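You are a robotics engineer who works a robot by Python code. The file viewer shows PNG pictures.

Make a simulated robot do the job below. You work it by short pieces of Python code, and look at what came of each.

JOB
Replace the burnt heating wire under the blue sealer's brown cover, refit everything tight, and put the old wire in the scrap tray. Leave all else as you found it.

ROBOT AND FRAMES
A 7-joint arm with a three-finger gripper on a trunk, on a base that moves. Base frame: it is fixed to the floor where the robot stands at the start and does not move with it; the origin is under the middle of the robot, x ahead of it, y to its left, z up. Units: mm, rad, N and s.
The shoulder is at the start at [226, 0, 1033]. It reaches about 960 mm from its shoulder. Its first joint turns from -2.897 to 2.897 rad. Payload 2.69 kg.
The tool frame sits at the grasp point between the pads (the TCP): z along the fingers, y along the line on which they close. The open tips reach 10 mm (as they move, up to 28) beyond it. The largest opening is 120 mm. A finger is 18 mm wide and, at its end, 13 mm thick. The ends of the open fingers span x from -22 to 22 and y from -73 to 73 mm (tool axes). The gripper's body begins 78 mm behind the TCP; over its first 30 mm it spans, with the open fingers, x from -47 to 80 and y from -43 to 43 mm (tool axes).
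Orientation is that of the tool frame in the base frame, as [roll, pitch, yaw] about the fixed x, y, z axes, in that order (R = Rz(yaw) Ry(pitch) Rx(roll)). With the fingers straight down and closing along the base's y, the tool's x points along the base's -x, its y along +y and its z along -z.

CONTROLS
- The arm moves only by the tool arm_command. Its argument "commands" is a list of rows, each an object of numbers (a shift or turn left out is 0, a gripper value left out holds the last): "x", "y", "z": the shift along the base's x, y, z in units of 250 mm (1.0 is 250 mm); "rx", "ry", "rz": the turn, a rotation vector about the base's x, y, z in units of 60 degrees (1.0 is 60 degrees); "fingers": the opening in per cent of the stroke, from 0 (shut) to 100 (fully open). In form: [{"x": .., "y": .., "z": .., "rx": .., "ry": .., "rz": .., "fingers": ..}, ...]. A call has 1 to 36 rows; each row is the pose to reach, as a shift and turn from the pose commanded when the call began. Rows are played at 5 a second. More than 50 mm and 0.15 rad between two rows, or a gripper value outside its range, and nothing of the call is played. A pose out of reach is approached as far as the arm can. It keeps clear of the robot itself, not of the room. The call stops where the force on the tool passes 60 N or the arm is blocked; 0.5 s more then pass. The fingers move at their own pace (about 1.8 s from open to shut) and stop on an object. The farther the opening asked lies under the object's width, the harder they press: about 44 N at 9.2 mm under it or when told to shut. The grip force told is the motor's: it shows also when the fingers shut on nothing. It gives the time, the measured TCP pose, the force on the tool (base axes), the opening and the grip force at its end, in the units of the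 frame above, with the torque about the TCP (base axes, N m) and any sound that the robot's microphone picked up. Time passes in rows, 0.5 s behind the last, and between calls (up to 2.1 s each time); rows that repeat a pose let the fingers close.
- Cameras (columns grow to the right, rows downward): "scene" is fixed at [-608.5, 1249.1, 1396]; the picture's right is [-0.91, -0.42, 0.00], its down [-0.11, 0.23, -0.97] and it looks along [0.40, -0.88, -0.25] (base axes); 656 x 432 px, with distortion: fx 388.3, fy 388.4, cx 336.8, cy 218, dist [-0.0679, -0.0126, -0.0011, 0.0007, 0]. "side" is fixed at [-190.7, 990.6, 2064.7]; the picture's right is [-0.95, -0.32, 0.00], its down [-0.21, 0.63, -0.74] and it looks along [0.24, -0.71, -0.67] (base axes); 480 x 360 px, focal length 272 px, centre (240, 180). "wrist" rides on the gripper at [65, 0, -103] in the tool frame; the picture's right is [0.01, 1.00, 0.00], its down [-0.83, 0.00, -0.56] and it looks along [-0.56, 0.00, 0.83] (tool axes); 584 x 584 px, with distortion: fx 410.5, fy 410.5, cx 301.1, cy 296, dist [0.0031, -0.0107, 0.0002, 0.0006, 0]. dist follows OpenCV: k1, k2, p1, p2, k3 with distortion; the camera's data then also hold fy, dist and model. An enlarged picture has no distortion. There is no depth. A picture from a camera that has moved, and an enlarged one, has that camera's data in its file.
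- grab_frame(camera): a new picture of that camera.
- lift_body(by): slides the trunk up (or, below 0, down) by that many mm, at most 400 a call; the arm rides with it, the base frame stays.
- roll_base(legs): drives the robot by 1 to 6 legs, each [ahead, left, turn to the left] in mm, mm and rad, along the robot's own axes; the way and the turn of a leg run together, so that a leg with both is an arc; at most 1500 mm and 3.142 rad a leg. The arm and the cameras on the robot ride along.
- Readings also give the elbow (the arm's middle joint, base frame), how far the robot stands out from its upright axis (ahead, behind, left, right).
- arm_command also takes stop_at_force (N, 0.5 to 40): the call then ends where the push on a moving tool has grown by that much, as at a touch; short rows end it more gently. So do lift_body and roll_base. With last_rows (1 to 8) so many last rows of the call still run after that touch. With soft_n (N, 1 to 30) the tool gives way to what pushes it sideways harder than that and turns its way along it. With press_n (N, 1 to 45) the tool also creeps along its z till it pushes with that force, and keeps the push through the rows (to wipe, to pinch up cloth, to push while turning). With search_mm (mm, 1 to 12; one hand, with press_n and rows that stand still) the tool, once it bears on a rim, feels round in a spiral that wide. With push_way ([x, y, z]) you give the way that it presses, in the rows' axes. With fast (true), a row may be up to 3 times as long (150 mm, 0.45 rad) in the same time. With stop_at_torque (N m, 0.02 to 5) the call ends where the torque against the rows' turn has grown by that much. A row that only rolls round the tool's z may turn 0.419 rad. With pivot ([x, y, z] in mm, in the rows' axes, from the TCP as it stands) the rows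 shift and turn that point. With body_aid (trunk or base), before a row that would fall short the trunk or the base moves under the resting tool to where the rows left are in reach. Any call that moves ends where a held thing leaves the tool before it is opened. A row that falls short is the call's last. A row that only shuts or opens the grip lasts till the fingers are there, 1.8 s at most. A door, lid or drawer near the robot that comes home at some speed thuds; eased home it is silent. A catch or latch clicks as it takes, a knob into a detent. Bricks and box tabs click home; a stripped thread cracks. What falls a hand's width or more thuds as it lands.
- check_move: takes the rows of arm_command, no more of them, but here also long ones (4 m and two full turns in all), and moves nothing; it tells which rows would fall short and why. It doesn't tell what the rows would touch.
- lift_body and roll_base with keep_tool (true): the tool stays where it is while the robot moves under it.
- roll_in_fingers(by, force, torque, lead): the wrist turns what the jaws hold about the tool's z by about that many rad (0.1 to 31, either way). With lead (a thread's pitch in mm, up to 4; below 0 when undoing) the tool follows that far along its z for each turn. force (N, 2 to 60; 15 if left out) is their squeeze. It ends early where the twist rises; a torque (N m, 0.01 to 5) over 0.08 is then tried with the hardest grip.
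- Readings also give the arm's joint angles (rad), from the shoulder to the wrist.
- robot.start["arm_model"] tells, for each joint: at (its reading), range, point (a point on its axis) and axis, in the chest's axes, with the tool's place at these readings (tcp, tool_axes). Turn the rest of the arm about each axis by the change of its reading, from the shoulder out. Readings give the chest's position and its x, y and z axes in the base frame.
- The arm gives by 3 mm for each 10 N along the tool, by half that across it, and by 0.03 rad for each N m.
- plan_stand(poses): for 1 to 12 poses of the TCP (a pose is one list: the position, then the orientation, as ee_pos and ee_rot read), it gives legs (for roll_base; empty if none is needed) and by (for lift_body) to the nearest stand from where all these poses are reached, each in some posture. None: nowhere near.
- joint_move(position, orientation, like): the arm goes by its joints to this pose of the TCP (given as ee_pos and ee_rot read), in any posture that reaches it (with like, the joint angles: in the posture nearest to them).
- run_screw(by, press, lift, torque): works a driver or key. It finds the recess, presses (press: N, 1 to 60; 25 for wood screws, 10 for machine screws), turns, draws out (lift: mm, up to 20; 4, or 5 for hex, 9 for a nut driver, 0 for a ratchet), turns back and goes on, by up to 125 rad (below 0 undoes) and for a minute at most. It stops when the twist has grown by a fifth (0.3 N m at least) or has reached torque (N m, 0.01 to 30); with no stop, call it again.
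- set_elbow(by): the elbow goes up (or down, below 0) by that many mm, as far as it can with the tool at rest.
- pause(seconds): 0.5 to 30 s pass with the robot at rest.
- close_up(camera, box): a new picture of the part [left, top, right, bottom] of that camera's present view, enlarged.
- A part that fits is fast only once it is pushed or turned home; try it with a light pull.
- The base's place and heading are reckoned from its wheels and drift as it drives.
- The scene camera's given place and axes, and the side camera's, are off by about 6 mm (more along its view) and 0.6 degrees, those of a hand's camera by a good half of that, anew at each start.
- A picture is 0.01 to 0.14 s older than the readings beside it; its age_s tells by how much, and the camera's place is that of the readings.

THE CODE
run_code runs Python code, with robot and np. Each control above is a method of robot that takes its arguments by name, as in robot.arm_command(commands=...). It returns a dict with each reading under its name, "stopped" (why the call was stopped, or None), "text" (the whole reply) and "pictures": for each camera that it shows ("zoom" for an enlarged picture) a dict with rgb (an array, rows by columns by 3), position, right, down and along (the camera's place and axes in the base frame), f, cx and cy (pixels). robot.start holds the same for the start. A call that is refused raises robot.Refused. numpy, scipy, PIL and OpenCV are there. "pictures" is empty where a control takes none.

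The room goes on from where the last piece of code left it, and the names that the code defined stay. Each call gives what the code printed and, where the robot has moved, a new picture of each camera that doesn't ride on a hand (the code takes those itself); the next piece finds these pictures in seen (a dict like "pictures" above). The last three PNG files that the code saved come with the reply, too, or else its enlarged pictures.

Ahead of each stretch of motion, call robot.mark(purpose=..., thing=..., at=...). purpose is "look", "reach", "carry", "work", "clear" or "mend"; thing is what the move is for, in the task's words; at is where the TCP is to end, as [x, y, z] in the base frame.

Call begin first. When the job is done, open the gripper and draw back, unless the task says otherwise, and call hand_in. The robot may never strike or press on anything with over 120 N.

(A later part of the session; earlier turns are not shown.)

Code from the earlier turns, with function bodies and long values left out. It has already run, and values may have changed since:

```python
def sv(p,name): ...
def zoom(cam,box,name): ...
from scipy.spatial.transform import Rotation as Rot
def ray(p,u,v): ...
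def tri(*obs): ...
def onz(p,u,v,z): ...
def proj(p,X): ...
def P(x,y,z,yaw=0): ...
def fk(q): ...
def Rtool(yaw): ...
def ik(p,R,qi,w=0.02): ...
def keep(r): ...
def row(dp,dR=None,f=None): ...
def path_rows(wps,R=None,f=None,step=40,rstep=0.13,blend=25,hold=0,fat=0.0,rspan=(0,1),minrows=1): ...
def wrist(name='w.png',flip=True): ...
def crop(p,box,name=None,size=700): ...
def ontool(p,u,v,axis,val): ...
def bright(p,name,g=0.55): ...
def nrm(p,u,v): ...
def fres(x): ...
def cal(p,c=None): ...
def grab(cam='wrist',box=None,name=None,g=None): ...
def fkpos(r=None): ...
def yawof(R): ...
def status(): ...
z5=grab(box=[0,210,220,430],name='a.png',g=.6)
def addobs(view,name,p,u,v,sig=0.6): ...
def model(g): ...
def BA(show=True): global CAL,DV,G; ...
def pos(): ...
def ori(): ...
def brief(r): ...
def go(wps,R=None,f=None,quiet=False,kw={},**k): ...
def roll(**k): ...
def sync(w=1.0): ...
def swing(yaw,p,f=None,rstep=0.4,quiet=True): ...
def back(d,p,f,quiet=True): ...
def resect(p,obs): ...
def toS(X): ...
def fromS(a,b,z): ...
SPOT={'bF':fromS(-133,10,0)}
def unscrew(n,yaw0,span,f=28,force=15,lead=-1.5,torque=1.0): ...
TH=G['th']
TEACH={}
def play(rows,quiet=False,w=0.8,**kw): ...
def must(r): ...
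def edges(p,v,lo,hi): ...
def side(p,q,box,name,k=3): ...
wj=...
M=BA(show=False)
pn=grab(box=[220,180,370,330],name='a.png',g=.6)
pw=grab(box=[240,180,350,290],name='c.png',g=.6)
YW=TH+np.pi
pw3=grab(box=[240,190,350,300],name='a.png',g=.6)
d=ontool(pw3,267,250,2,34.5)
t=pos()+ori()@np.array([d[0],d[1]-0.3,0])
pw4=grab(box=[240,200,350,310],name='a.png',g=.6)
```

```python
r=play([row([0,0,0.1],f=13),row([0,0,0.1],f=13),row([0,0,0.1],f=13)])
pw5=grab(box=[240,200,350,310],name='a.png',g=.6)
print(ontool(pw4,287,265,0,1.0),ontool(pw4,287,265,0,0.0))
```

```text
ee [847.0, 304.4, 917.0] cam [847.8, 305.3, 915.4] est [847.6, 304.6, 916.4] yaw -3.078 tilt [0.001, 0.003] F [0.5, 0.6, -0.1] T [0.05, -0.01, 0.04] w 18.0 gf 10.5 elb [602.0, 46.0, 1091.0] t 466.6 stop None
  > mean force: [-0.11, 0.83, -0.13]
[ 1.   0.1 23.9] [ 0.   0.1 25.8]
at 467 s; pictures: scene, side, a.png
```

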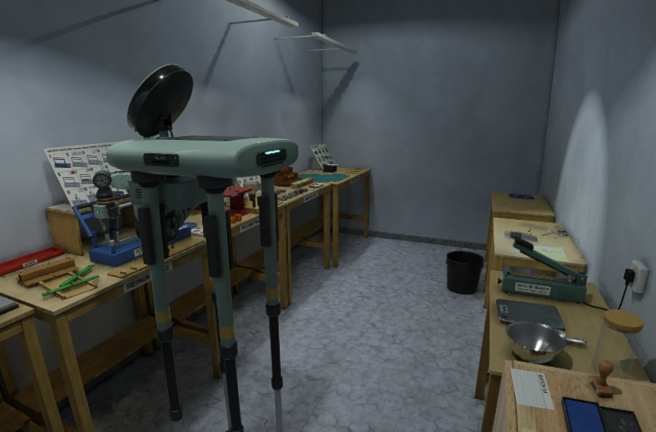

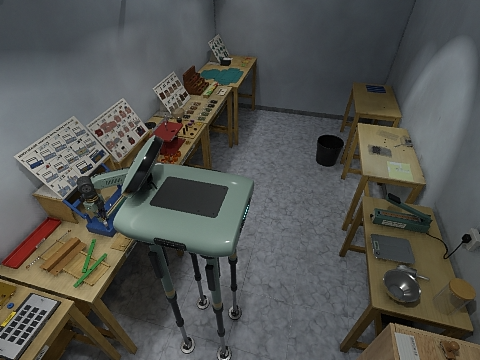

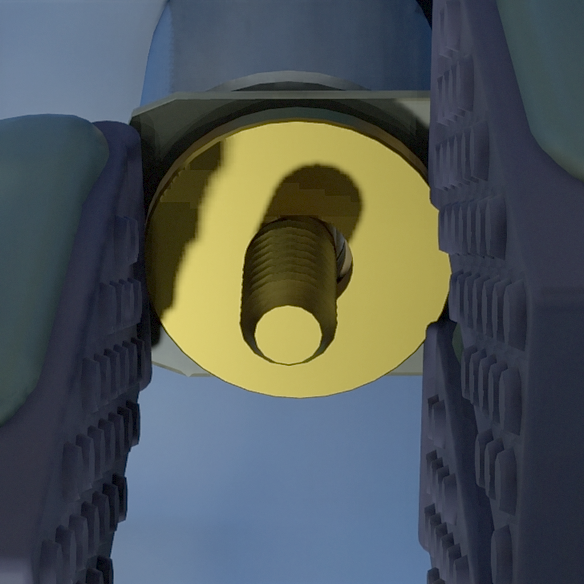

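```python
TEACH['wL']=(pos(),ori())
gl=fromS(-49,162,913); print(gl)
robot.mark(purpose='carry',thing='left washer to a resting place',at=[*gl[:2].round(0),939])
dy=ori()@np.array([0,-0.5,0])
r=go([pos()+dy+[0,0,1],pos()+dy+[0,0,36]],step=5,blend=0.4,kw=dict(stop_at_force=5))
pw6=grab(box=[240,140,390,290],name='a.png',g=.6)
wh3=grab(name='b.png',g=.7)
```

```text
[796.55568967 338.35983197 913.        ]
ee [848.2, 304.7, 935.8] cam [849.3, 305.7, 935.8] est [848.7, 305.1, 936.1] yaw -3.077 tilt [-0.001, 0.002] F [0.6, -0.2, 0.7] T [-0.01, -0.03, -0.02] w 15.5 gf 0.0 elb [603.0, 50.0, 1098.0] t 468.4 stop stopped in row 7: the held thing left the tool; the commanded pose is now the measured one
  > stopped in row 7: the held thing left the tool; the commanded pose is now the measured one
at 468 s; pictures: scene, side, a.png, b.png
```

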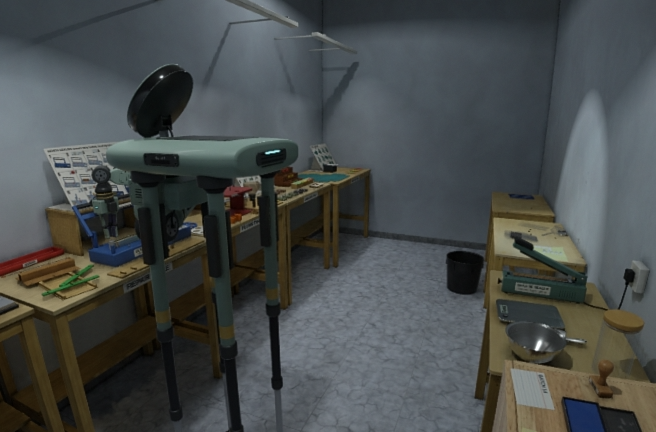

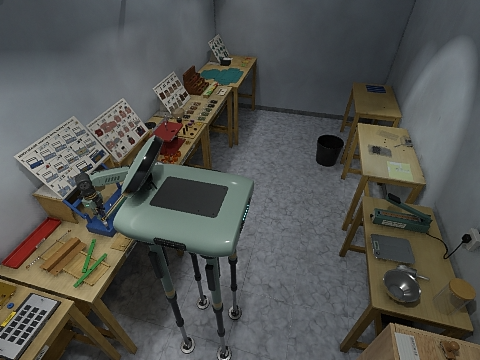

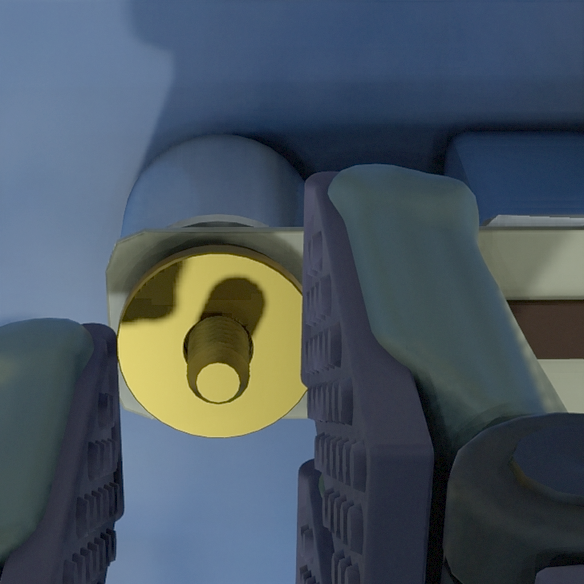

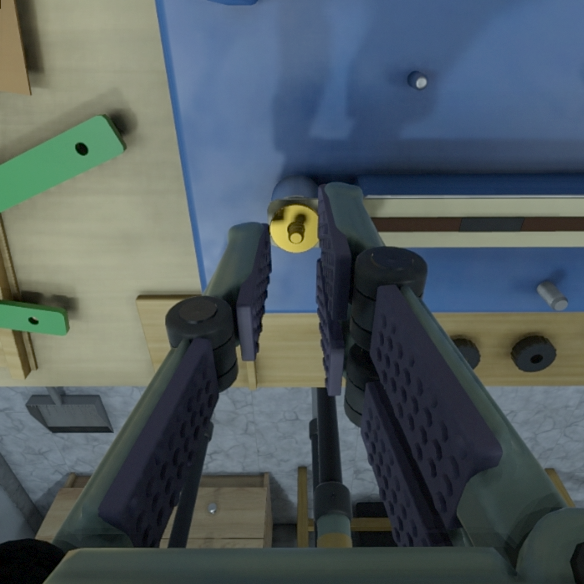

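```python
def symz(p,a,b,xc=0.0):
    from scipy.optimize import brentq
    def ot(uv,z):
        o,d=ray(p,*uv); o=p['R'].T@(o-p['tcp']); d=p['R'].T@d; return o+d*(z-o[2])/d[2]
    z=brentq(lambda z:(ot(a,z)[0]+ot(b,z)[0])/2-xc,-20,90); return round(z,2),round(ot(a,z)[0]-ot(b,z)[0],2)
print('washer top',symz(pw4,(287,123),(287,398)),'cream top',symz(pw4,(470,97),(470,375)),'wire top',symz(pw4,(470,209),(470,289)),'stud top',symz(pw4,(285,306),(285,363)))
print('single tip',symz(pw4,(68,124),(86,378)))
print('wire bottom',ontool(pw4,470,200,0,3.0),'washer bottom',ontool(pw4,287,107,0,10.0))
bright(crop(pw5,[60,60,520,440],None,1000),'a.png',.5)
sd=grab('scene',[98,225,138,252],'b.png',.6)
pf=grab(box=[215,205,285,275],name='c.png',g=.5)
```

```text
washer top (25.66, np.float64(19.66)) cream top (29.01, np.float64(20.14)) wire top (27.88, np.float64(5.78)) stud top (16.71, np.float64(3.94))
single tip (27.18, np.float64(18.26))
wire bottom [ 3.  11.9 29. ] washer bottom [10.   0.2 27.7]
at 468 s; pictures: a.png, b.png, c.png
```

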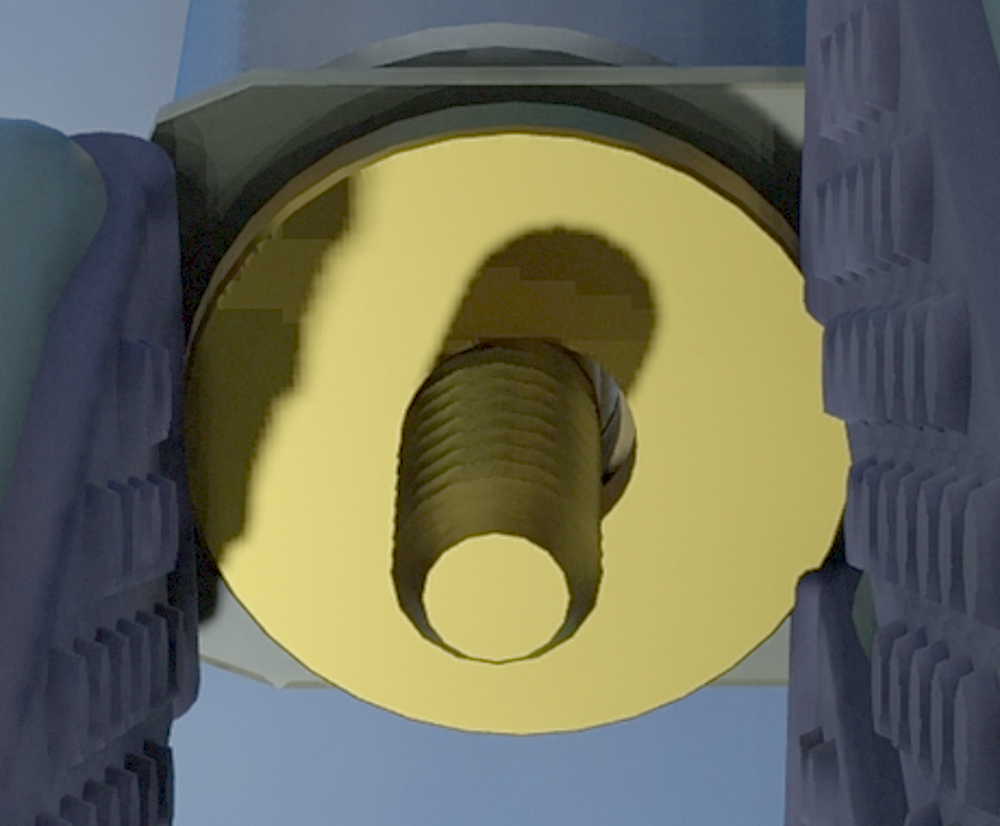

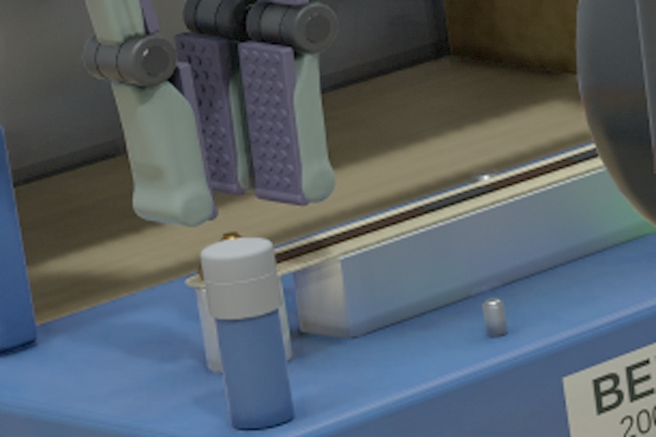

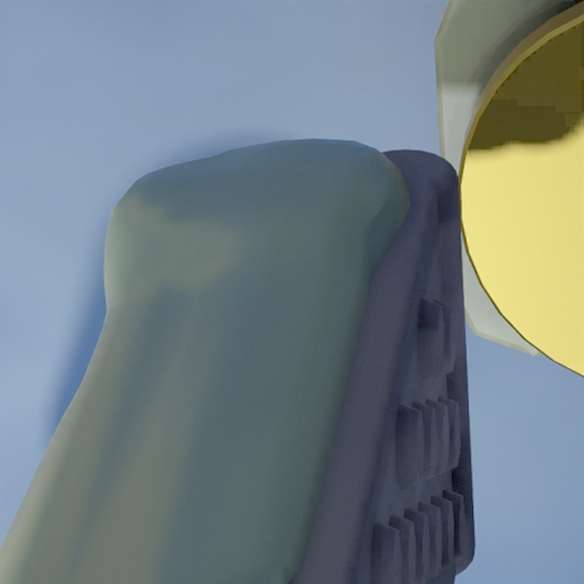

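```python
robot.mark(purpose='mend',thing='left washer: regrip lower',at=[848,305,915])
d=ontool(pw6,219,347,2,pos()[2]-890.6); print(d)
t=pos()+ori()@np.array([d[0],d[1]-0.8,0]); print(t,TEACH['wL'][0])
t=(t+TEACH['wL'][0])/2
r=must(go([[t[0],t[1],920]],Rtool(YW),step=6,f=21))
pa=grab(box=[240,200,350,310],name='a.png',g=.6)
r=play([row([0,0,-2]),row([0,0,-3.5]),row([0,0,-4.5]),row([0,0,-5.2]),row([0,0,-5.2]),row([0,0,-5.2])])
pb=grab(box=[240,200,350,310],name='b.png',g=.6)
```

```text
[-1.4  0.8 45.5]
[847.30253182 305.05506537 936.08065635] [847.58928288 304.58719653 916.36649384]
ee [846.1, 304.9, 919.8] cam [846.6, 307.1, 920.4] est [846.5, 305.7, 920.1] yaw -3.077 tilt [0.0, 0.002] F [0.0, -0.3, 0.1] T [0.05, -0.02, -0.01] w 25.6 gf 0.0 elb [600.0, 46.0, 1087.0] t 469.7 stop None
ee [847.4, 305.2, 915.9] cam [845.9, 306.7, 914.6] est [846.7, 305.7, 915.6] yaw -3.078 tilt [0.0, 0.002] F [0.4, -0.4, -0.3] T [0.0, -0.04, 0.03] w 25.6 gf 0.0 elb [603.0, 46.0, 1085.0] t 470.9 stop None
  > mean force: [-0.17, 0.3, 0.51]
at 471 s; pictures: scene, side, a.png, b.png
```

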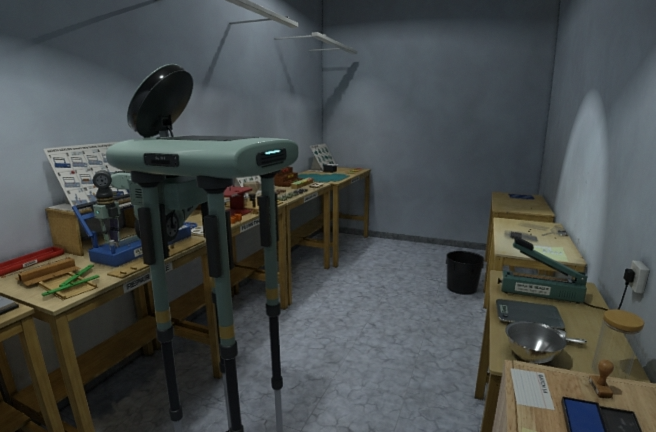

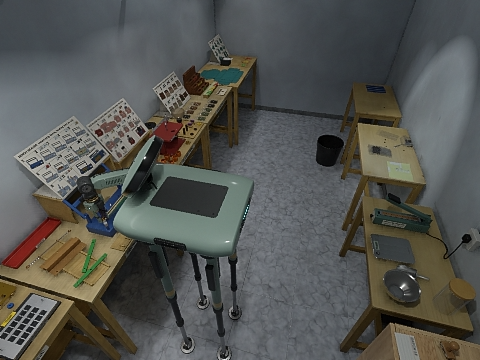

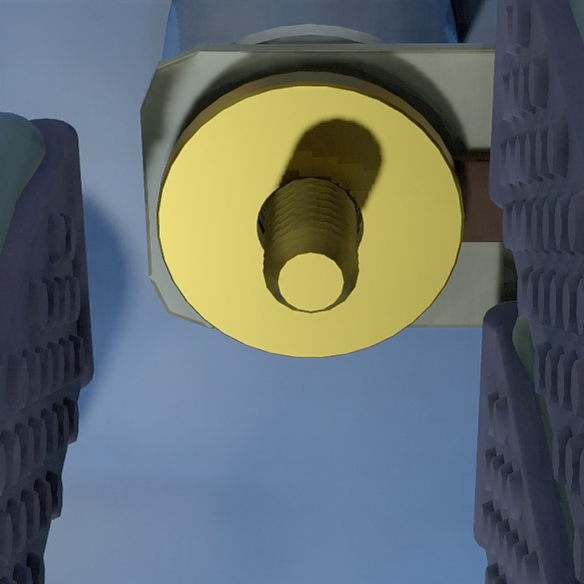

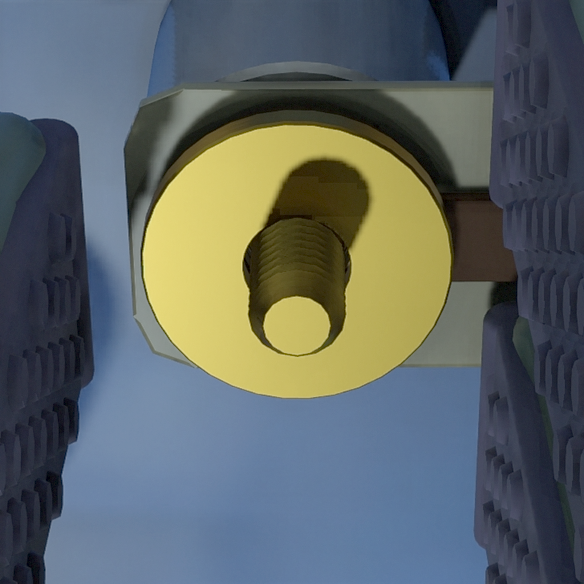

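```python
dx=ori()@np.array([0.9,0,0])
r=play([row(dx+[0,0,0]),row(dx+[0,0,-0.7]),row(dx+[0,0,-1.3]),row(dx+[0,0,-1.3]),row(dx+[0,0,-1.3]),row(dx+[0,0,-1.3])])
pb=grab(box=[240,200,350,310],name='b.png',g=.6)
```

```text
ee [848.7, 304.7, 916.6] cam [848.1, 305.4, 914.7] est [848.2, 305.1, 915.5] yaw -3.077 tilt [0.003, 0.001] F [1.3, 1.3, 4.4] T [-0.07, -0.04, 0.04] w 25.2 gf 0.0 elb [605.0, 46.0, 1084.0] t 472.2 stop None
  > mean force: [1.41, 1.35, 4.42]
at 472 s; pictures: scene, side, b.png
```

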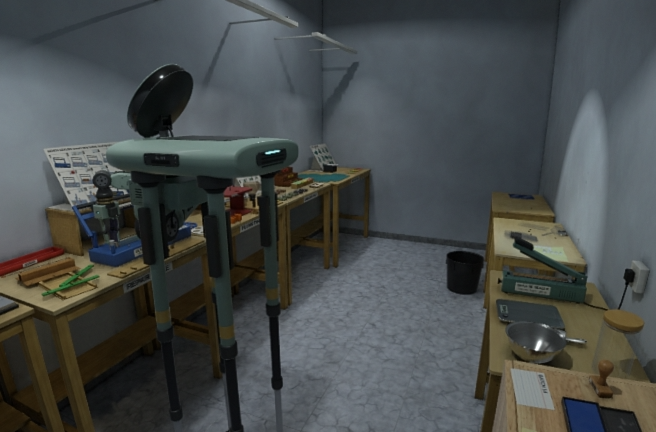

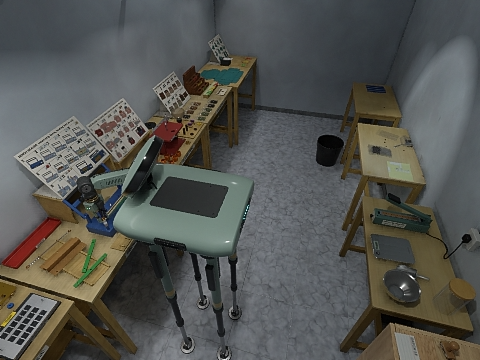

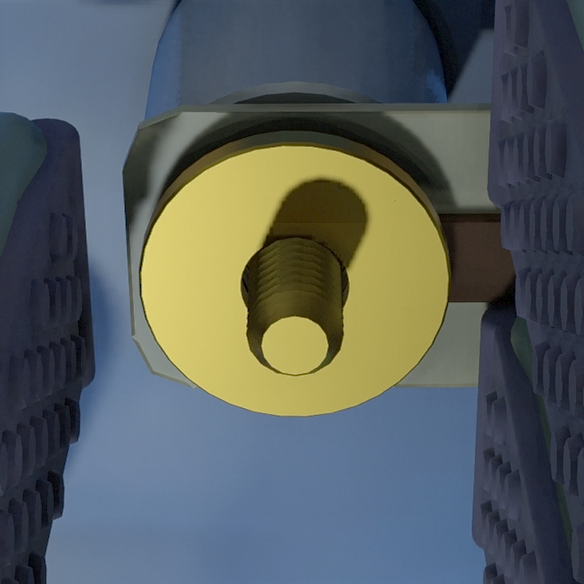

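```python
r=play([row([0,0,1.25]),row([0,0,1.25],f=11.2),row([0,0,1.25],f=11.2),row([0,0,1.25],f=11.2)])
pa=grab(box=[240,200,350,310],name='a.png',g=.6)
r=play([row([0,0,1.5]),row([0,0,3]),row([0,0,4.5]),row([0,0,4.5]),row([0,0,4.5])])
pb=grab(box=[240,200,350,310],name='b.png',g=.6)
```

```text
ee [848.6, 304.5, 916.4] cam [848.1, 305.1, 914.5] est [848.3, 304.8, 915.9] yaw -3.076 tilt [0.003, -0.0] F [1.1, 0.0, 1.9] T [-0.03, 0.02, 0.03] w 18.8 gf 18.7 elb [605.0, 46.0, 1084.0] t 473.5 stop None
  > mean force: [0.62, -0.96, 1.77]
ee [847.0, 304.8, 918.9] cam [847.9, 305.3, 918.1] est [847.7, 304.9, 918.8] yaw -3.076 tilt [0.003, 0.001] F [0.5, 0.1, 0.3] T [0.0, -0.03, 0.02] w 18.8 gf 18.7 elb [602.0, 46.0, 1090.0] t 474.6 stop None
  > mean force: [-0.41, 0.3, -0.07]
at 475 s; pictures: scene, side, a.png, b.png
```

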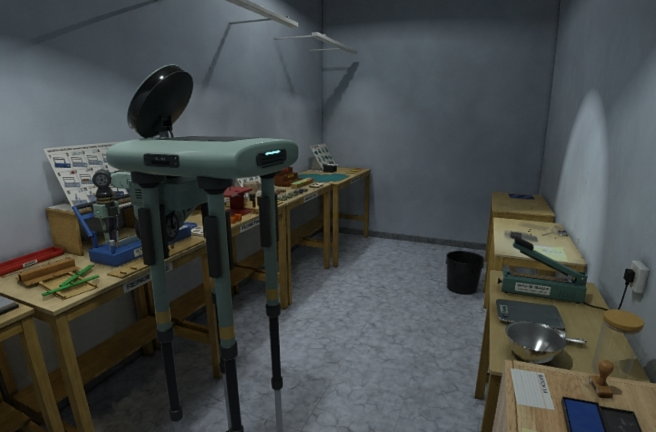

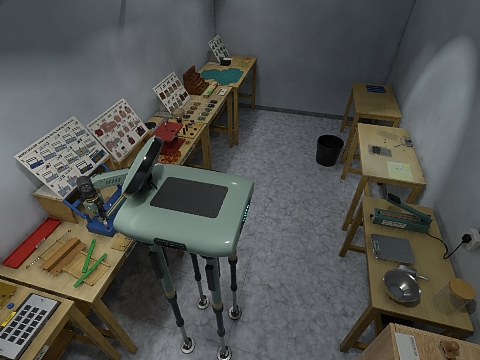

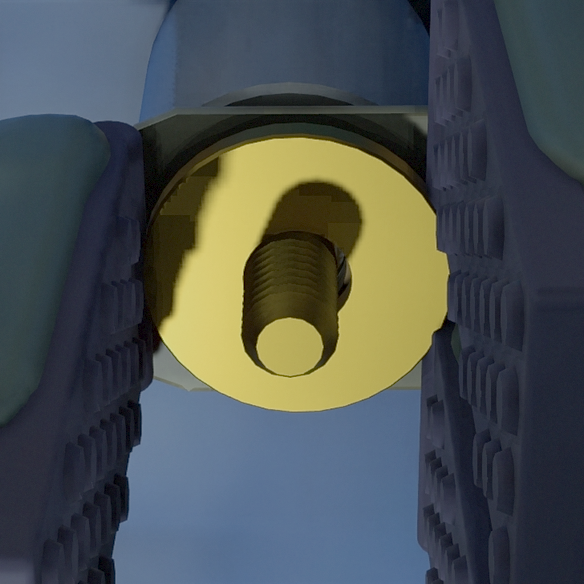

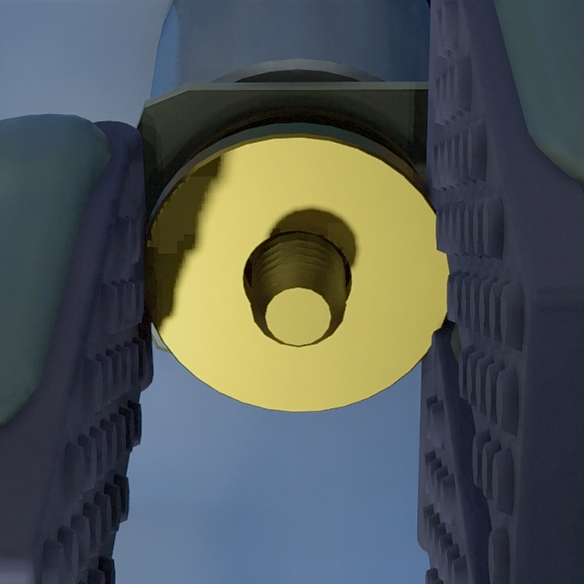

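```python
robot.mark(purpose='carry',thing='left washer to the top of the grey post',at=[796,338,940])
p=pos()
r=must(go([[p[0],p[1],932]],step=3,quiet=True))
pa=grab(box=[240,140,390,290],name='a.png',g=.6)
r=must(go([[p[0],p[1],949],[795.8,338.4,951]],step=12,blend=10,hold=1))
pb=grab(box=[230,180,360,310],name='b.png',g=.6)
wh3=grab(name='c.png',g=.7)
```

```text
ee [796.9, 337.5, 950.9] cam [795.5, 338.8, 950.5] est [796.6, 338.3, 950.4] yaw -3.076 tilt [0.003, 0.001] F [-0.2, -0.3, -0.5] T [-0.04, 0.01, -0.04] w 18.8 gf 18.9 elb [583.0, 49.0, 1130.0] t 478.1 stop None
at 478 s; pictures: scene, side, a.png, b.png, c.png
```

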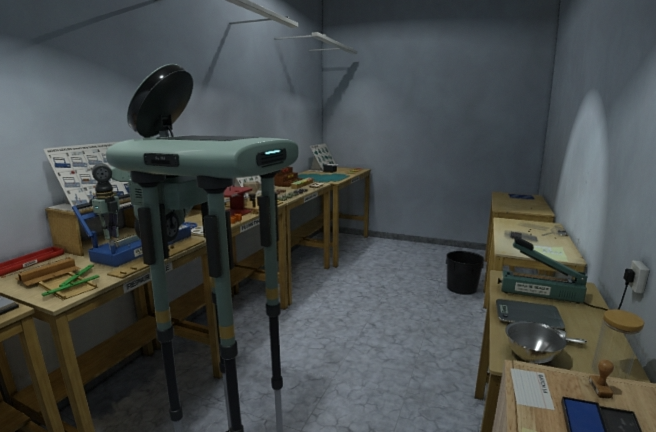

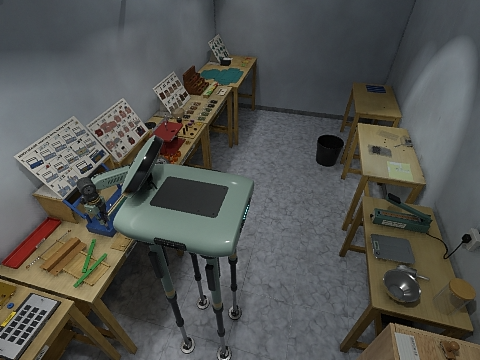

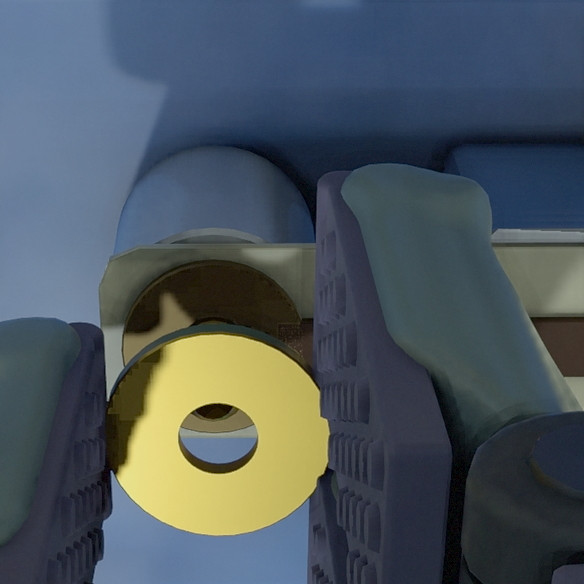

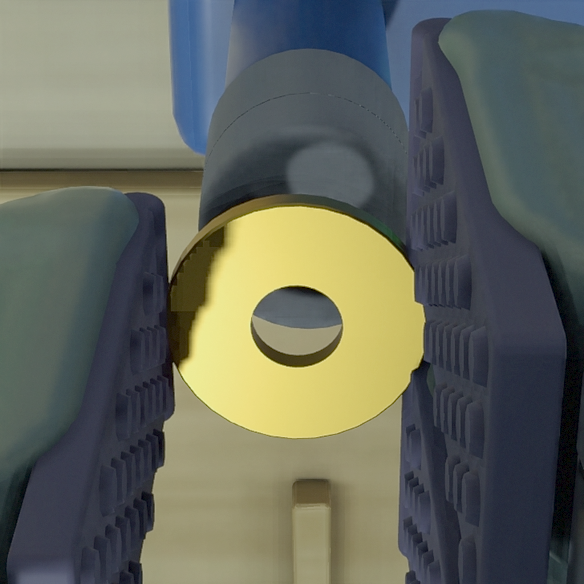

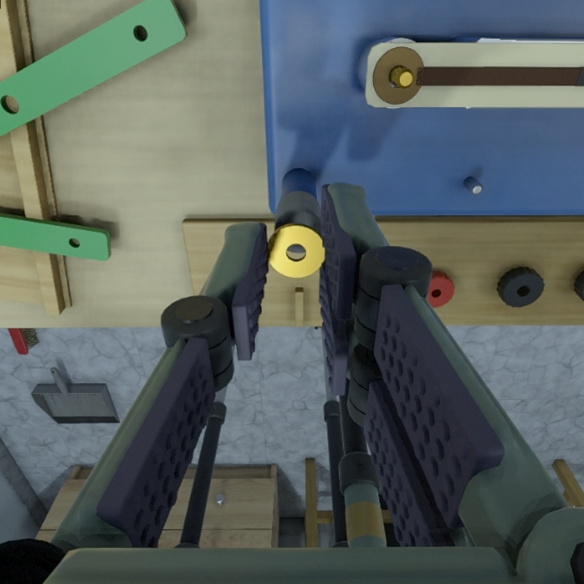

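```python
pe=grab(box=[360,25,460,125],name='a.png',g=.5)
zt=pos()[2]-913
a=ontool(pb,303,327,2,zt); l=ontool(pb,199,235,2,zt); print(a,l,ontool(pb,308,92,2,zt+12),ontool(pb,308,48,2,zt+20), 'washer',ontool(pb,297,326,2,24.4))
cy=ontool(pb,305,235,2,zt)[1]; rad=cy-l[1]; cx=a[0]+rad-0.4; w_=ontool(pb,297,326,2,24.4); print('cap',cx,cy,rad)
t=pos()+ori()@np.array([cx-w_[0],cy-w_[1],0]); print(t)
r=go([[t[0],t[1],946],[t[0],t[1],935]],step=2,blend=2,kw=dict(stop_at_force=2.0))
pb2=grab(box=[230,180,360,310],name='b.png',g=.6)
```

```text
[-7.3  1.2 37.4] [ 1.1 -7.1 37.4] [ 8.5  1.7 49.4] [ 9.5  1.7 57.4] washer [-0.3  0.8 24.4]
cap 0.8000000000000002 1.4 8.5
[797.73209951 337.79587906 950.45000587]
ee [797.2, 337.7, 939.1] cam [796.4, 338.2, 939.4] est [797.5, 338.1, 939.1] yaw -3.076 tilt [0.002, 0.001] F [-0.2, -0.3, -0.3] T [-0.01, 0.0, 0.03] w 18.4 gf 18.7 elb [581.0, 48.0, 1126.0] t 480.5 stop stopped in row 9: the force on the tool changed by as much as was asked; the commanded pose now lies on the row's line, as far along as the tool got
  > stopped in row 9: the force on the tool changed by as much as was asked; the commanded pose now lies on the row's line, as far along as the tool got
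at 480 s; pictures: scene, side, a.png, b.png
```

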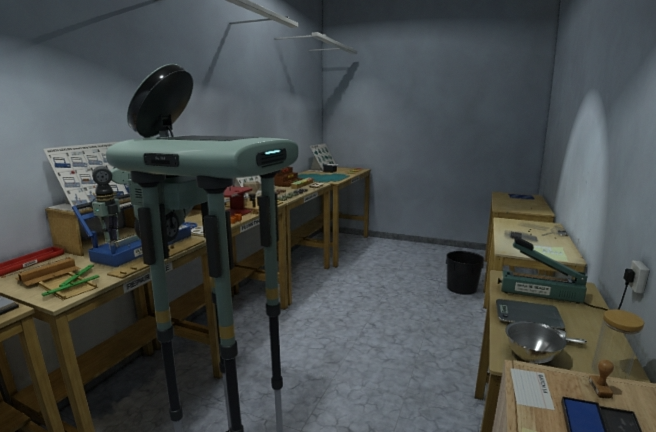

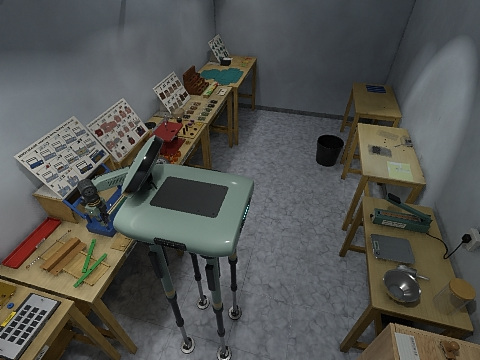

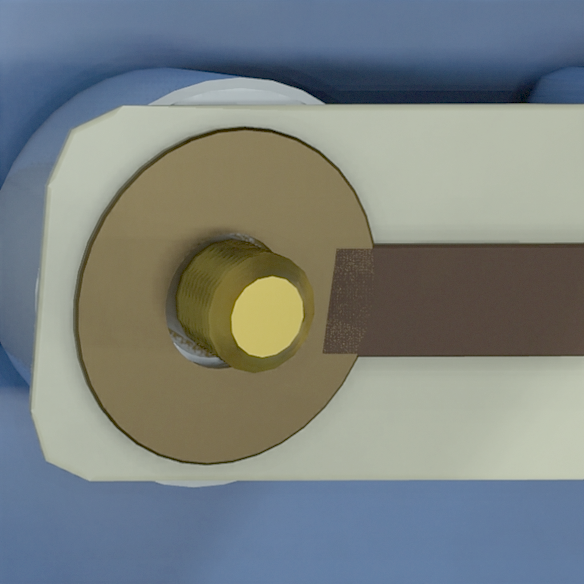

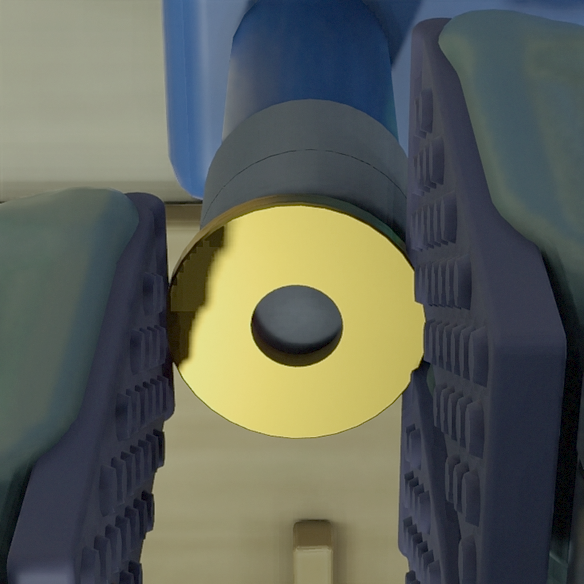

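```python
import inspect
def path_rows(wps,R=None,f=None,step=40,rstep=0.13,blend=25,hold=0,fat=0.0,rspan=(0,1),minrows=1,turn=None):
    p0=pos();Ra=ori()
    P_=[p0]+[np.array(w,float) for w in wps]
    pts=[P_[0]]
    for i in range(1,len(P_)-1):
        a,b,c=P_[i-1],P_[i],P_[i+1]
        la,lc=np.linalg.norm(b-a),np.linalg.norm(c-b)
        if la<1e-6 or lc<1e-6: continue
        r=min(blend,la*.45,lc*.45); s=b+(a-b)/la*r; e=b+(c-b)/lc*r
        for t in np.linspace(0,1,9): pts.append((1-t)**2*s+2*t*(1-t)*b+t*t*e)
    pts.append(P_[-1]); pts=np.array(pts)
    L=np.r_[0,np.cumsum(np.linalg.norm(np.diff(pts,axis=0),axis=1))]
    dyaw=0.0; rest=np.zeros(3)
    if R is not None:
        dyaw=(yawof(R)-yawof(Ra)+np.pi)%(2*np.pi)-np.pi
        if turn is not None and dyaw*turn<0: dyaw+=2*np.pi*np.sign(turn)
        rest=Rot.from_matrix(Ra.T@Rot.from_rotvec([0,0,-dyaw]).as_matrix()@R).as_rotvec()
    tot=np.hypot(dyaw,np.linalg.norm(rest))
    n=max(minrows,1)
    while True:
        t=np.arange(0,n+1)/n; s=0.5*t+0.5*(3*t*t-2*t**3)
        u=np.clip((s-rspan[0])/(rspan[1]-rspan[0]),0,1)
        if np.diff(s).max()*L[-1]<=step and np.diff(u).max()*tot<=rstep: break
        n+=1
    rows=[]
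    for k in range(1,n+1):
        p=np.array([np.interp(s[k]*L[-1],L,pts[:,j]) for j in range(3)]) if L[-1]>1e-6 else p0
        Rk=Rot.from_rotvec([0,0,dyaw*u[k]]).as_matrix()@Ra@Rot.from_rotvec(rest*u[k]).as_matrix()
        rows.append(row(p-p0,Rot.from_matrix(Rk@Ra.T).as_rotvec(),f if (f is not None and s[k]>=fat) else None))
    rows+= [dict(rows[-1]) for _ in range(hold)]
    return rows
robot.mark(purpose='clear',thing='left washer',at=pos().round(0).tolist())
SPOT['wL_tcp']=(pos(),ori())
r=play([row([0,0,0],f=22)],quiet=True)
pwl=grab(box=[230,180,360,310],name='a.png',g=.6)
t=M['rR']; p=pos()
robot.mark(purpose='reach',thing='right red nut',at=[*t[:2].round(0),922])
rows=path_rows([[p[0],p[1],962],[t[0],t[1],962],[t[0],t[1],943]],Rtool(0.1),f=28,fat=0.3,rstep=0.148,rspan=(0.04,0.98),turn=-1,hold=1,blend=12)
c=robot.check_move(commands=rows)['text']; print(c,len(rows))
if 'every row' in c:
    r=must(play(rows)); print(r['joint angles'])
    pr=grab(box=[230,160,360,290],name='b.png',g=.6)
    wr=grab(name='c.png',g=.7)
```

```text
every row is in reach 29
ee [862.5, 55.4, 941.4] cam [863.9, 54.6, 942.1] est [863.0, 55.4, 942.0] yaw 0.102 tilt [-0.0, 0.001] F [-0.5, -0.2, 0.4] T [-0.02, 0.01, -0.05] w 33.5 gf 0.0 elb [504.0, 36.0, 1144.0] t 487.3 stop None
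[1.641, 1.874, -1.461, 1.686, 1.888, -1.641, 0.045]
at 487 s; pictures: scene, side, a.png, b.png, c.png
```

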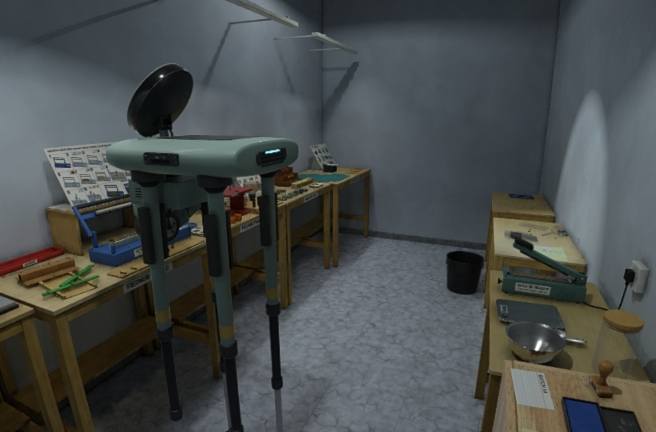

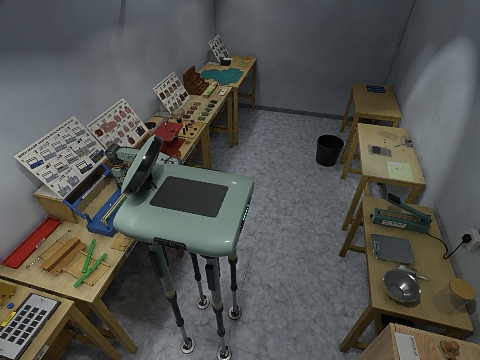

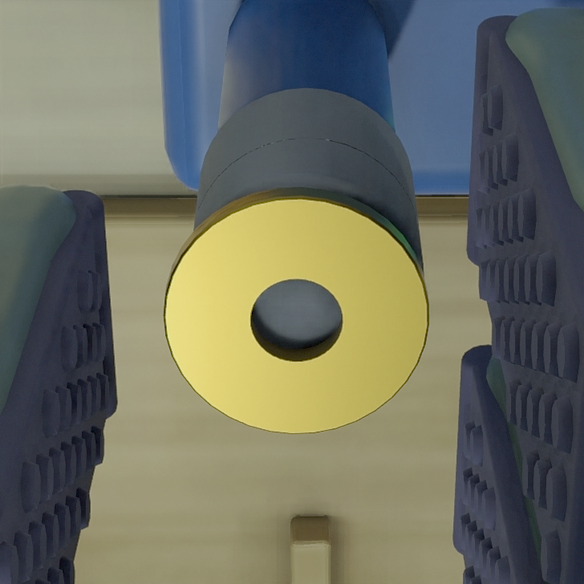

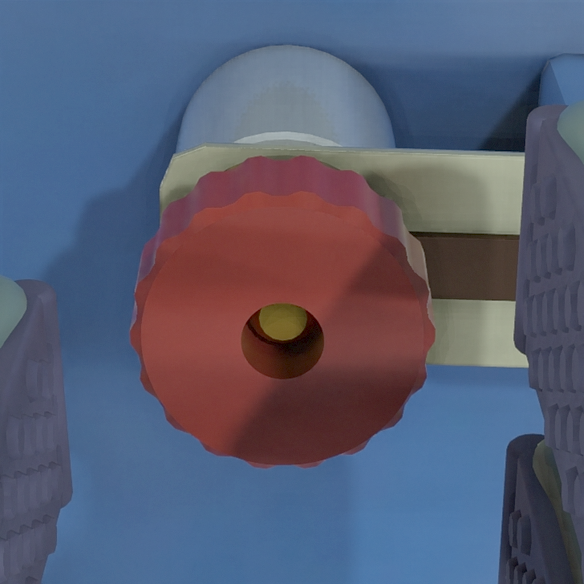

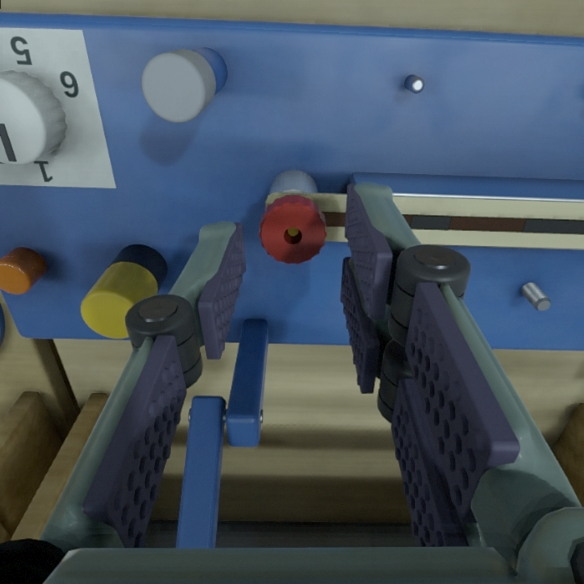

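```python
zt=pos()[2]-904.3; d=ontool(pr,283,340,2,zt); print(d)
addobs(11,'rR',pr,283,340,.5); addobs(11,'pFR',wr,416,85,1)
print('grey R',toS(onz(wr,174,86,913)))
t=pos()+ori()@np.array([d[0]-0.2,d[1]-0.5,0]); t[2]=922.5; print(t)
r=must(go([t],Rtool(0.1),step=8))
robot.mark(purpose='work',thing='right red nut: unscrew',at=[*t[:2].round(0),930])
r=roll(by=-30,force=18,torque=1.0,lead=-1.0); print(r['joint angles'],r['chest position'])
pr3=grab(box=[240,200,350,310],name='b.png',g=.6)
wf=grab(name='c.png',g=.7)
```

```text
[-0.4 -0.4 37.7]
grey R [ -48.8 -160.3  913. ]
[863.73659245  54.58178337 922.5       ]
ee [865.1, 54.9, 922.6] cam [865.2, 54.1, 922.5] est [864.6, 55.1, 922.4] yaw 0.096 tilt [-0.0, 0.001] F [0.8, 0.2, 0.6] T [0.02, 0.01, 0.04] w 33.5 gf 0.1 elb [506.0, 32.0, 1129.0] t 488.2 stop None
ee [865.0, 55.9, 925.9] cam [865.5, 55.8, 925.8] est [865.1, 55.9, 925.8] yaw 2.703 tilt [-0.016, -0.005] F [0.0, -0.9, -0.2] T [0.03, 0.01, -0.04] w 35.6 gf 0.1 elb [541.0, 23.0, 1010.0] t 557.4 stop None
  > mean force: [-0.1, -0.04, -0.02]
  > fingers rolled: -18.326
  > strokes: 7
[1.527, 1.511, -1.145, 1.677, 1.552, -2.019, -2.494] [366.7, 369.8, 1018.7]
at 557 s; pictures: scene, side, b.png, c.png
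```

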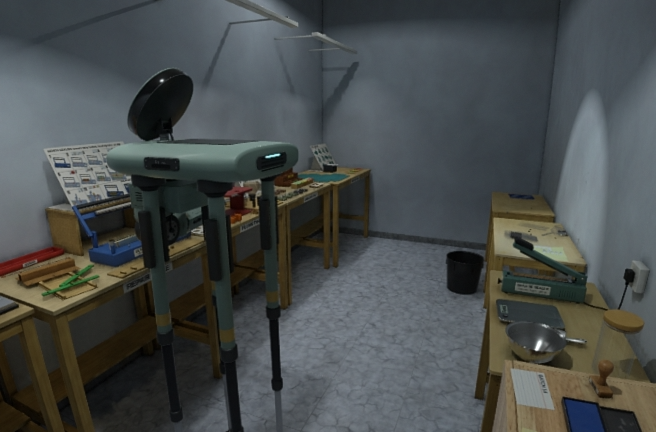

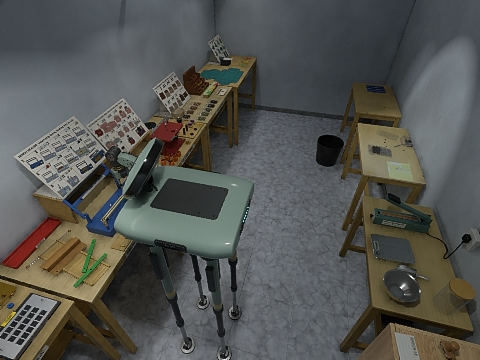

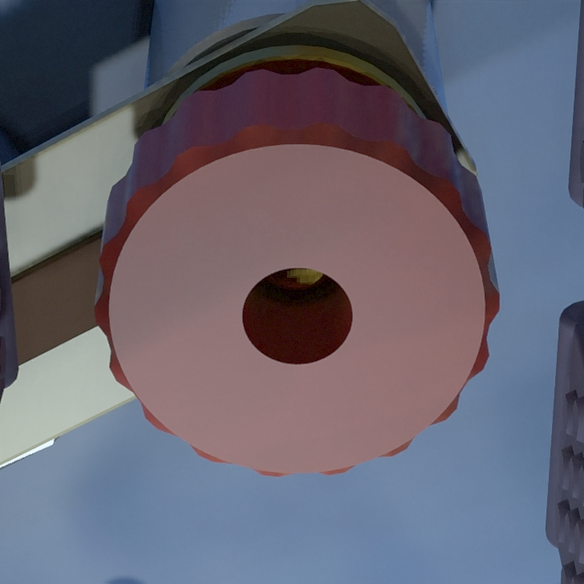

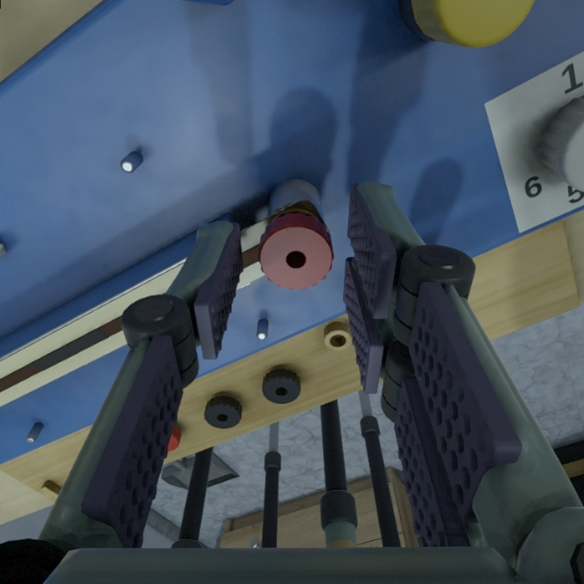

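```python
r=must(play(back(-2.6,pos(),27),quiet=True))
r=roll(by=-13,force=15,torque=1.0,lead=-1.0); print(r['joint angles'],r['chest position'])
pr3=grab(box=[240,200,350,310],name='b.png',g=.6)
wf=grab(name='c.png',g=.7)
```

```text
ee [863.2, 55.1, 932.1] cam [862.6, 56.0, 930.9] est [863.0, 54.9, 931.3] yaw 2.725 tilt [-0.005, 0.019] F [-0.1, -0.4, -0.3] T [-0.02, 0.01, -0.01] w 24.0 gf 43.7 elb [529.0, 23.0, 1034.0] t 602.7 stop it has come off its thread and is still held
  > fingers rolled: -7.854
  > strokes: 5
  > stopped: it has come off its thread and is still held
[1.566, 1.587, -1.203, 1.67, 1.646, -1.937, -2.524] [366.8, 367.8, 1017.7]
at 603 s; pictures: scene, side, b.png, c.png
```

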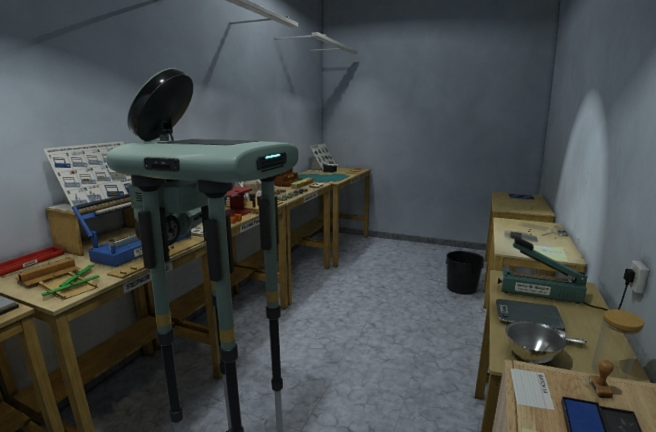

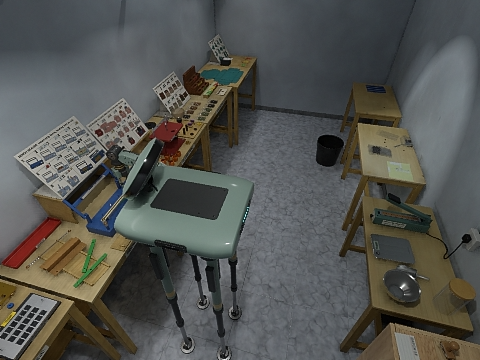

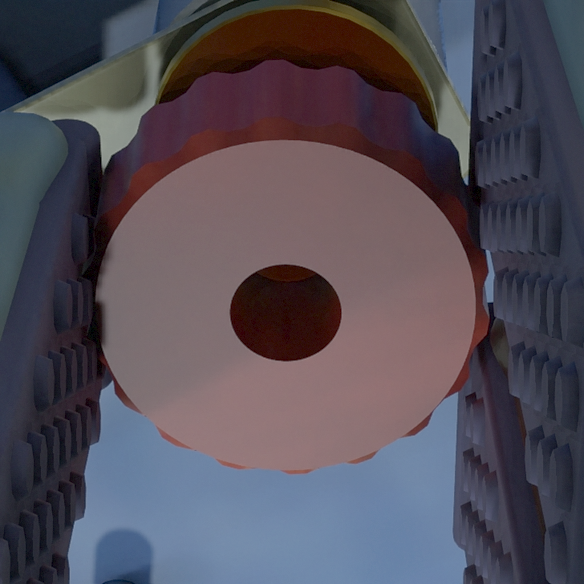

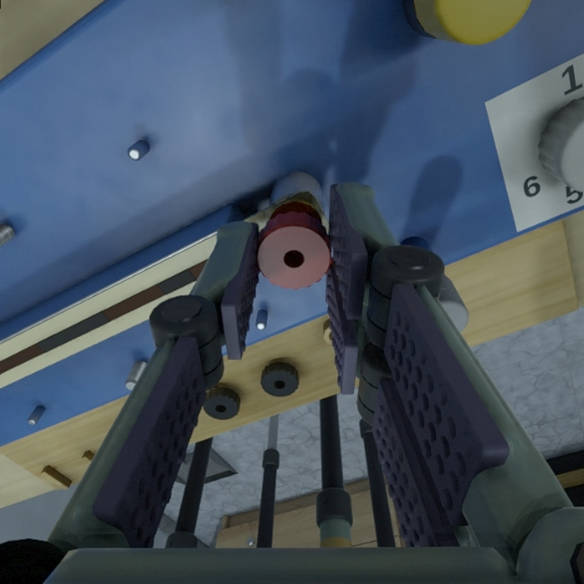

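```python
print('nut in tool',ontool(pr3,286,313,0,0.5))
t=fromS(-135,-150,0)
robot.mark(purpose='carry',thing='right red nut to the front board',at=[*t[:2].round(0),840])
p=pos()
rows=path_rows([[p[0],p[1],962],[t[0]+20,t[1],958],[t[0],t[1],900],[t[0],t[1],847]],Rtool(1.3),step=30,rstep=0.145,rspan=(0.05,0.95),blend=15)
c=robot.check_move(commands=rows)['text']; print(c,len(rows))
r=must(play(rows))
r=go([[t[0],t[1],834]],step=2.5,kw=dict(stop_at_force=2.5))
robot.mark(purpose='clear',thing='right red nut',at=pos().round(0).tolist())
r=play([row([0,0,0],f=28)],quiet=True)
pn=grab(box=[220,180,370,330],name='a.png',g=.6)
SPOT['rR_tcp']=(pos(),ori())
t=np.array([864.6,55.2])
robot.mark(purpose='reach',thing='right washer',at=[*t.round(0),915])
p=pos()
r=must(go([[p[0],p[1],955],[t[0]-10,t[1],958],[t[0],t[1],940],[t[0],t[1],922]],Rtool(TH),step=32,f=21.5,fat=0.3,rstep=0.14,rspan=(0.1,0.9),hold=1,blend=18))
pa=grab(box=[240,200,350,310],name='b.png',g=.6)
```

```text
nut in tool [ 0.5  0.1 18.5]
every row is in reach 14
ee [731.3, 23.1, 845.4] cam [731.9, 21.5, 845.1] est [731.4, 22.4, 845.4] yaw 1.305 tilt [-0.003, 0.003] F [0.5, 0.0, 0.8] T [-0.02, -0.02, 0.01] w 24.0 gf 44.2 elb [370.0, 32.0, 1089.0] t 605.8 stop None
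ee [730.6, 19.4, 839.2] cam [731.4, 21.1, 838.8] est [731.1, 20.4, 839.4] yaw 1.307 tilt [-0.002, 0.002] F [0.4, 0.9, 0.3] T [-0.03, -0.01, 0.0] w 24.0 gf 43.5 elb [371.0, 36.0, 1081.0] t 607.3 stop stopped in row 5: the force on the tool changed by as much as was asked; the commanded pose now lies on the row's line, as far along as the tool got
  > stopped in row 5: the force on the tool changed by as much as was asked; the commanded pose now lies on the row's line, as far along as the tool got
ee [866.9, 55.1, 920.7] cam [866.3, 54.0, 920.7] est [866.0, 55.0, 920.9] yaw 0.07 tilt [-0.002, -0.003] F [-0.3, 0.3, 0.0] T [0.01, -0.02, 0.0] w 26.0 gf 0.0 elb [508.0, 39.0, 1136.0] t 611.4 stop None
at 611 s; pictures: scene, side, a.png, b.png
```

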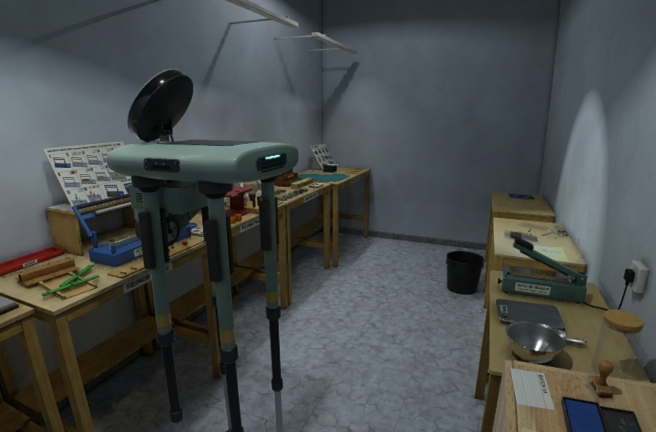

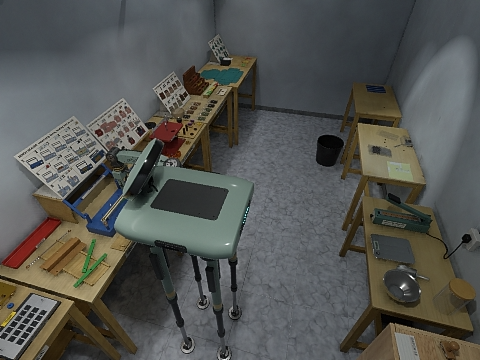

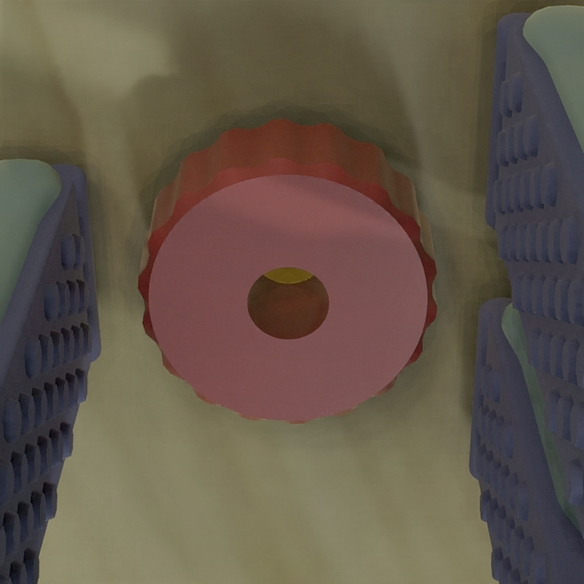

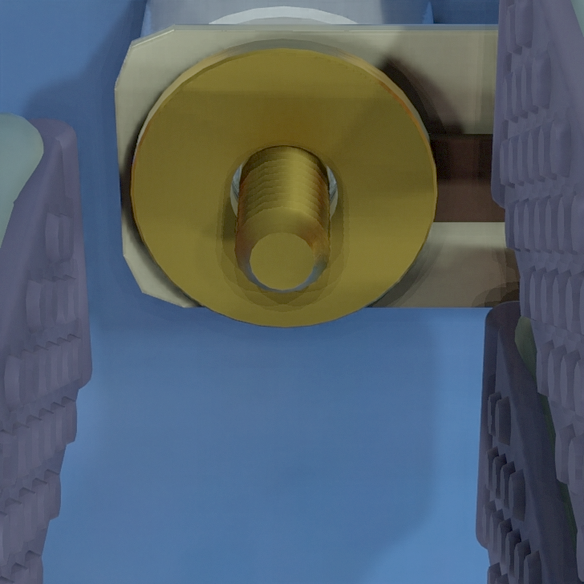

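```python
SPOT['rR']=pn['tcp']+pn['R']@ontool(pn,288,303,2,18.8)
ref=ontool(pa,298,342,2,15.4); d=ontool(pa,283,261,2,pos()[2]-900); print(ref,d)
t=pos()+ori()@np.array([d[0]-ref[0],d[1]-ref[1],0]); print(t)
r=must(go([[t[0],t[1],919.5],[t[0],t[1],916.5]],step=2,blend=1,hold=2))
pa=grab(box=[240,200,350,310],name='a.png',g=.6)
```

```text
[ 0.2  0.8 15.4] [ 2.8 -0.1 20.9]
[863.44882098  53.87195487 920.9523543 ]
ee [863.9, 55.5, 918.1] cam [863.1, 55.2, 917.6] est [863.3, 55.2, 917.5] yaw 0.071 tilt [-0.002, -0.002] F [-0.9, -0.4, -0.2] T [0.0, 0.0, 0.01] w 26.0 gf 0.0 elb [502.0, 39.0, 1138.0] t 612.7 stop None
  > mean force: [0.23, 0.05, 0.12]
at 613 s; pictures: scene, side, a.png
```

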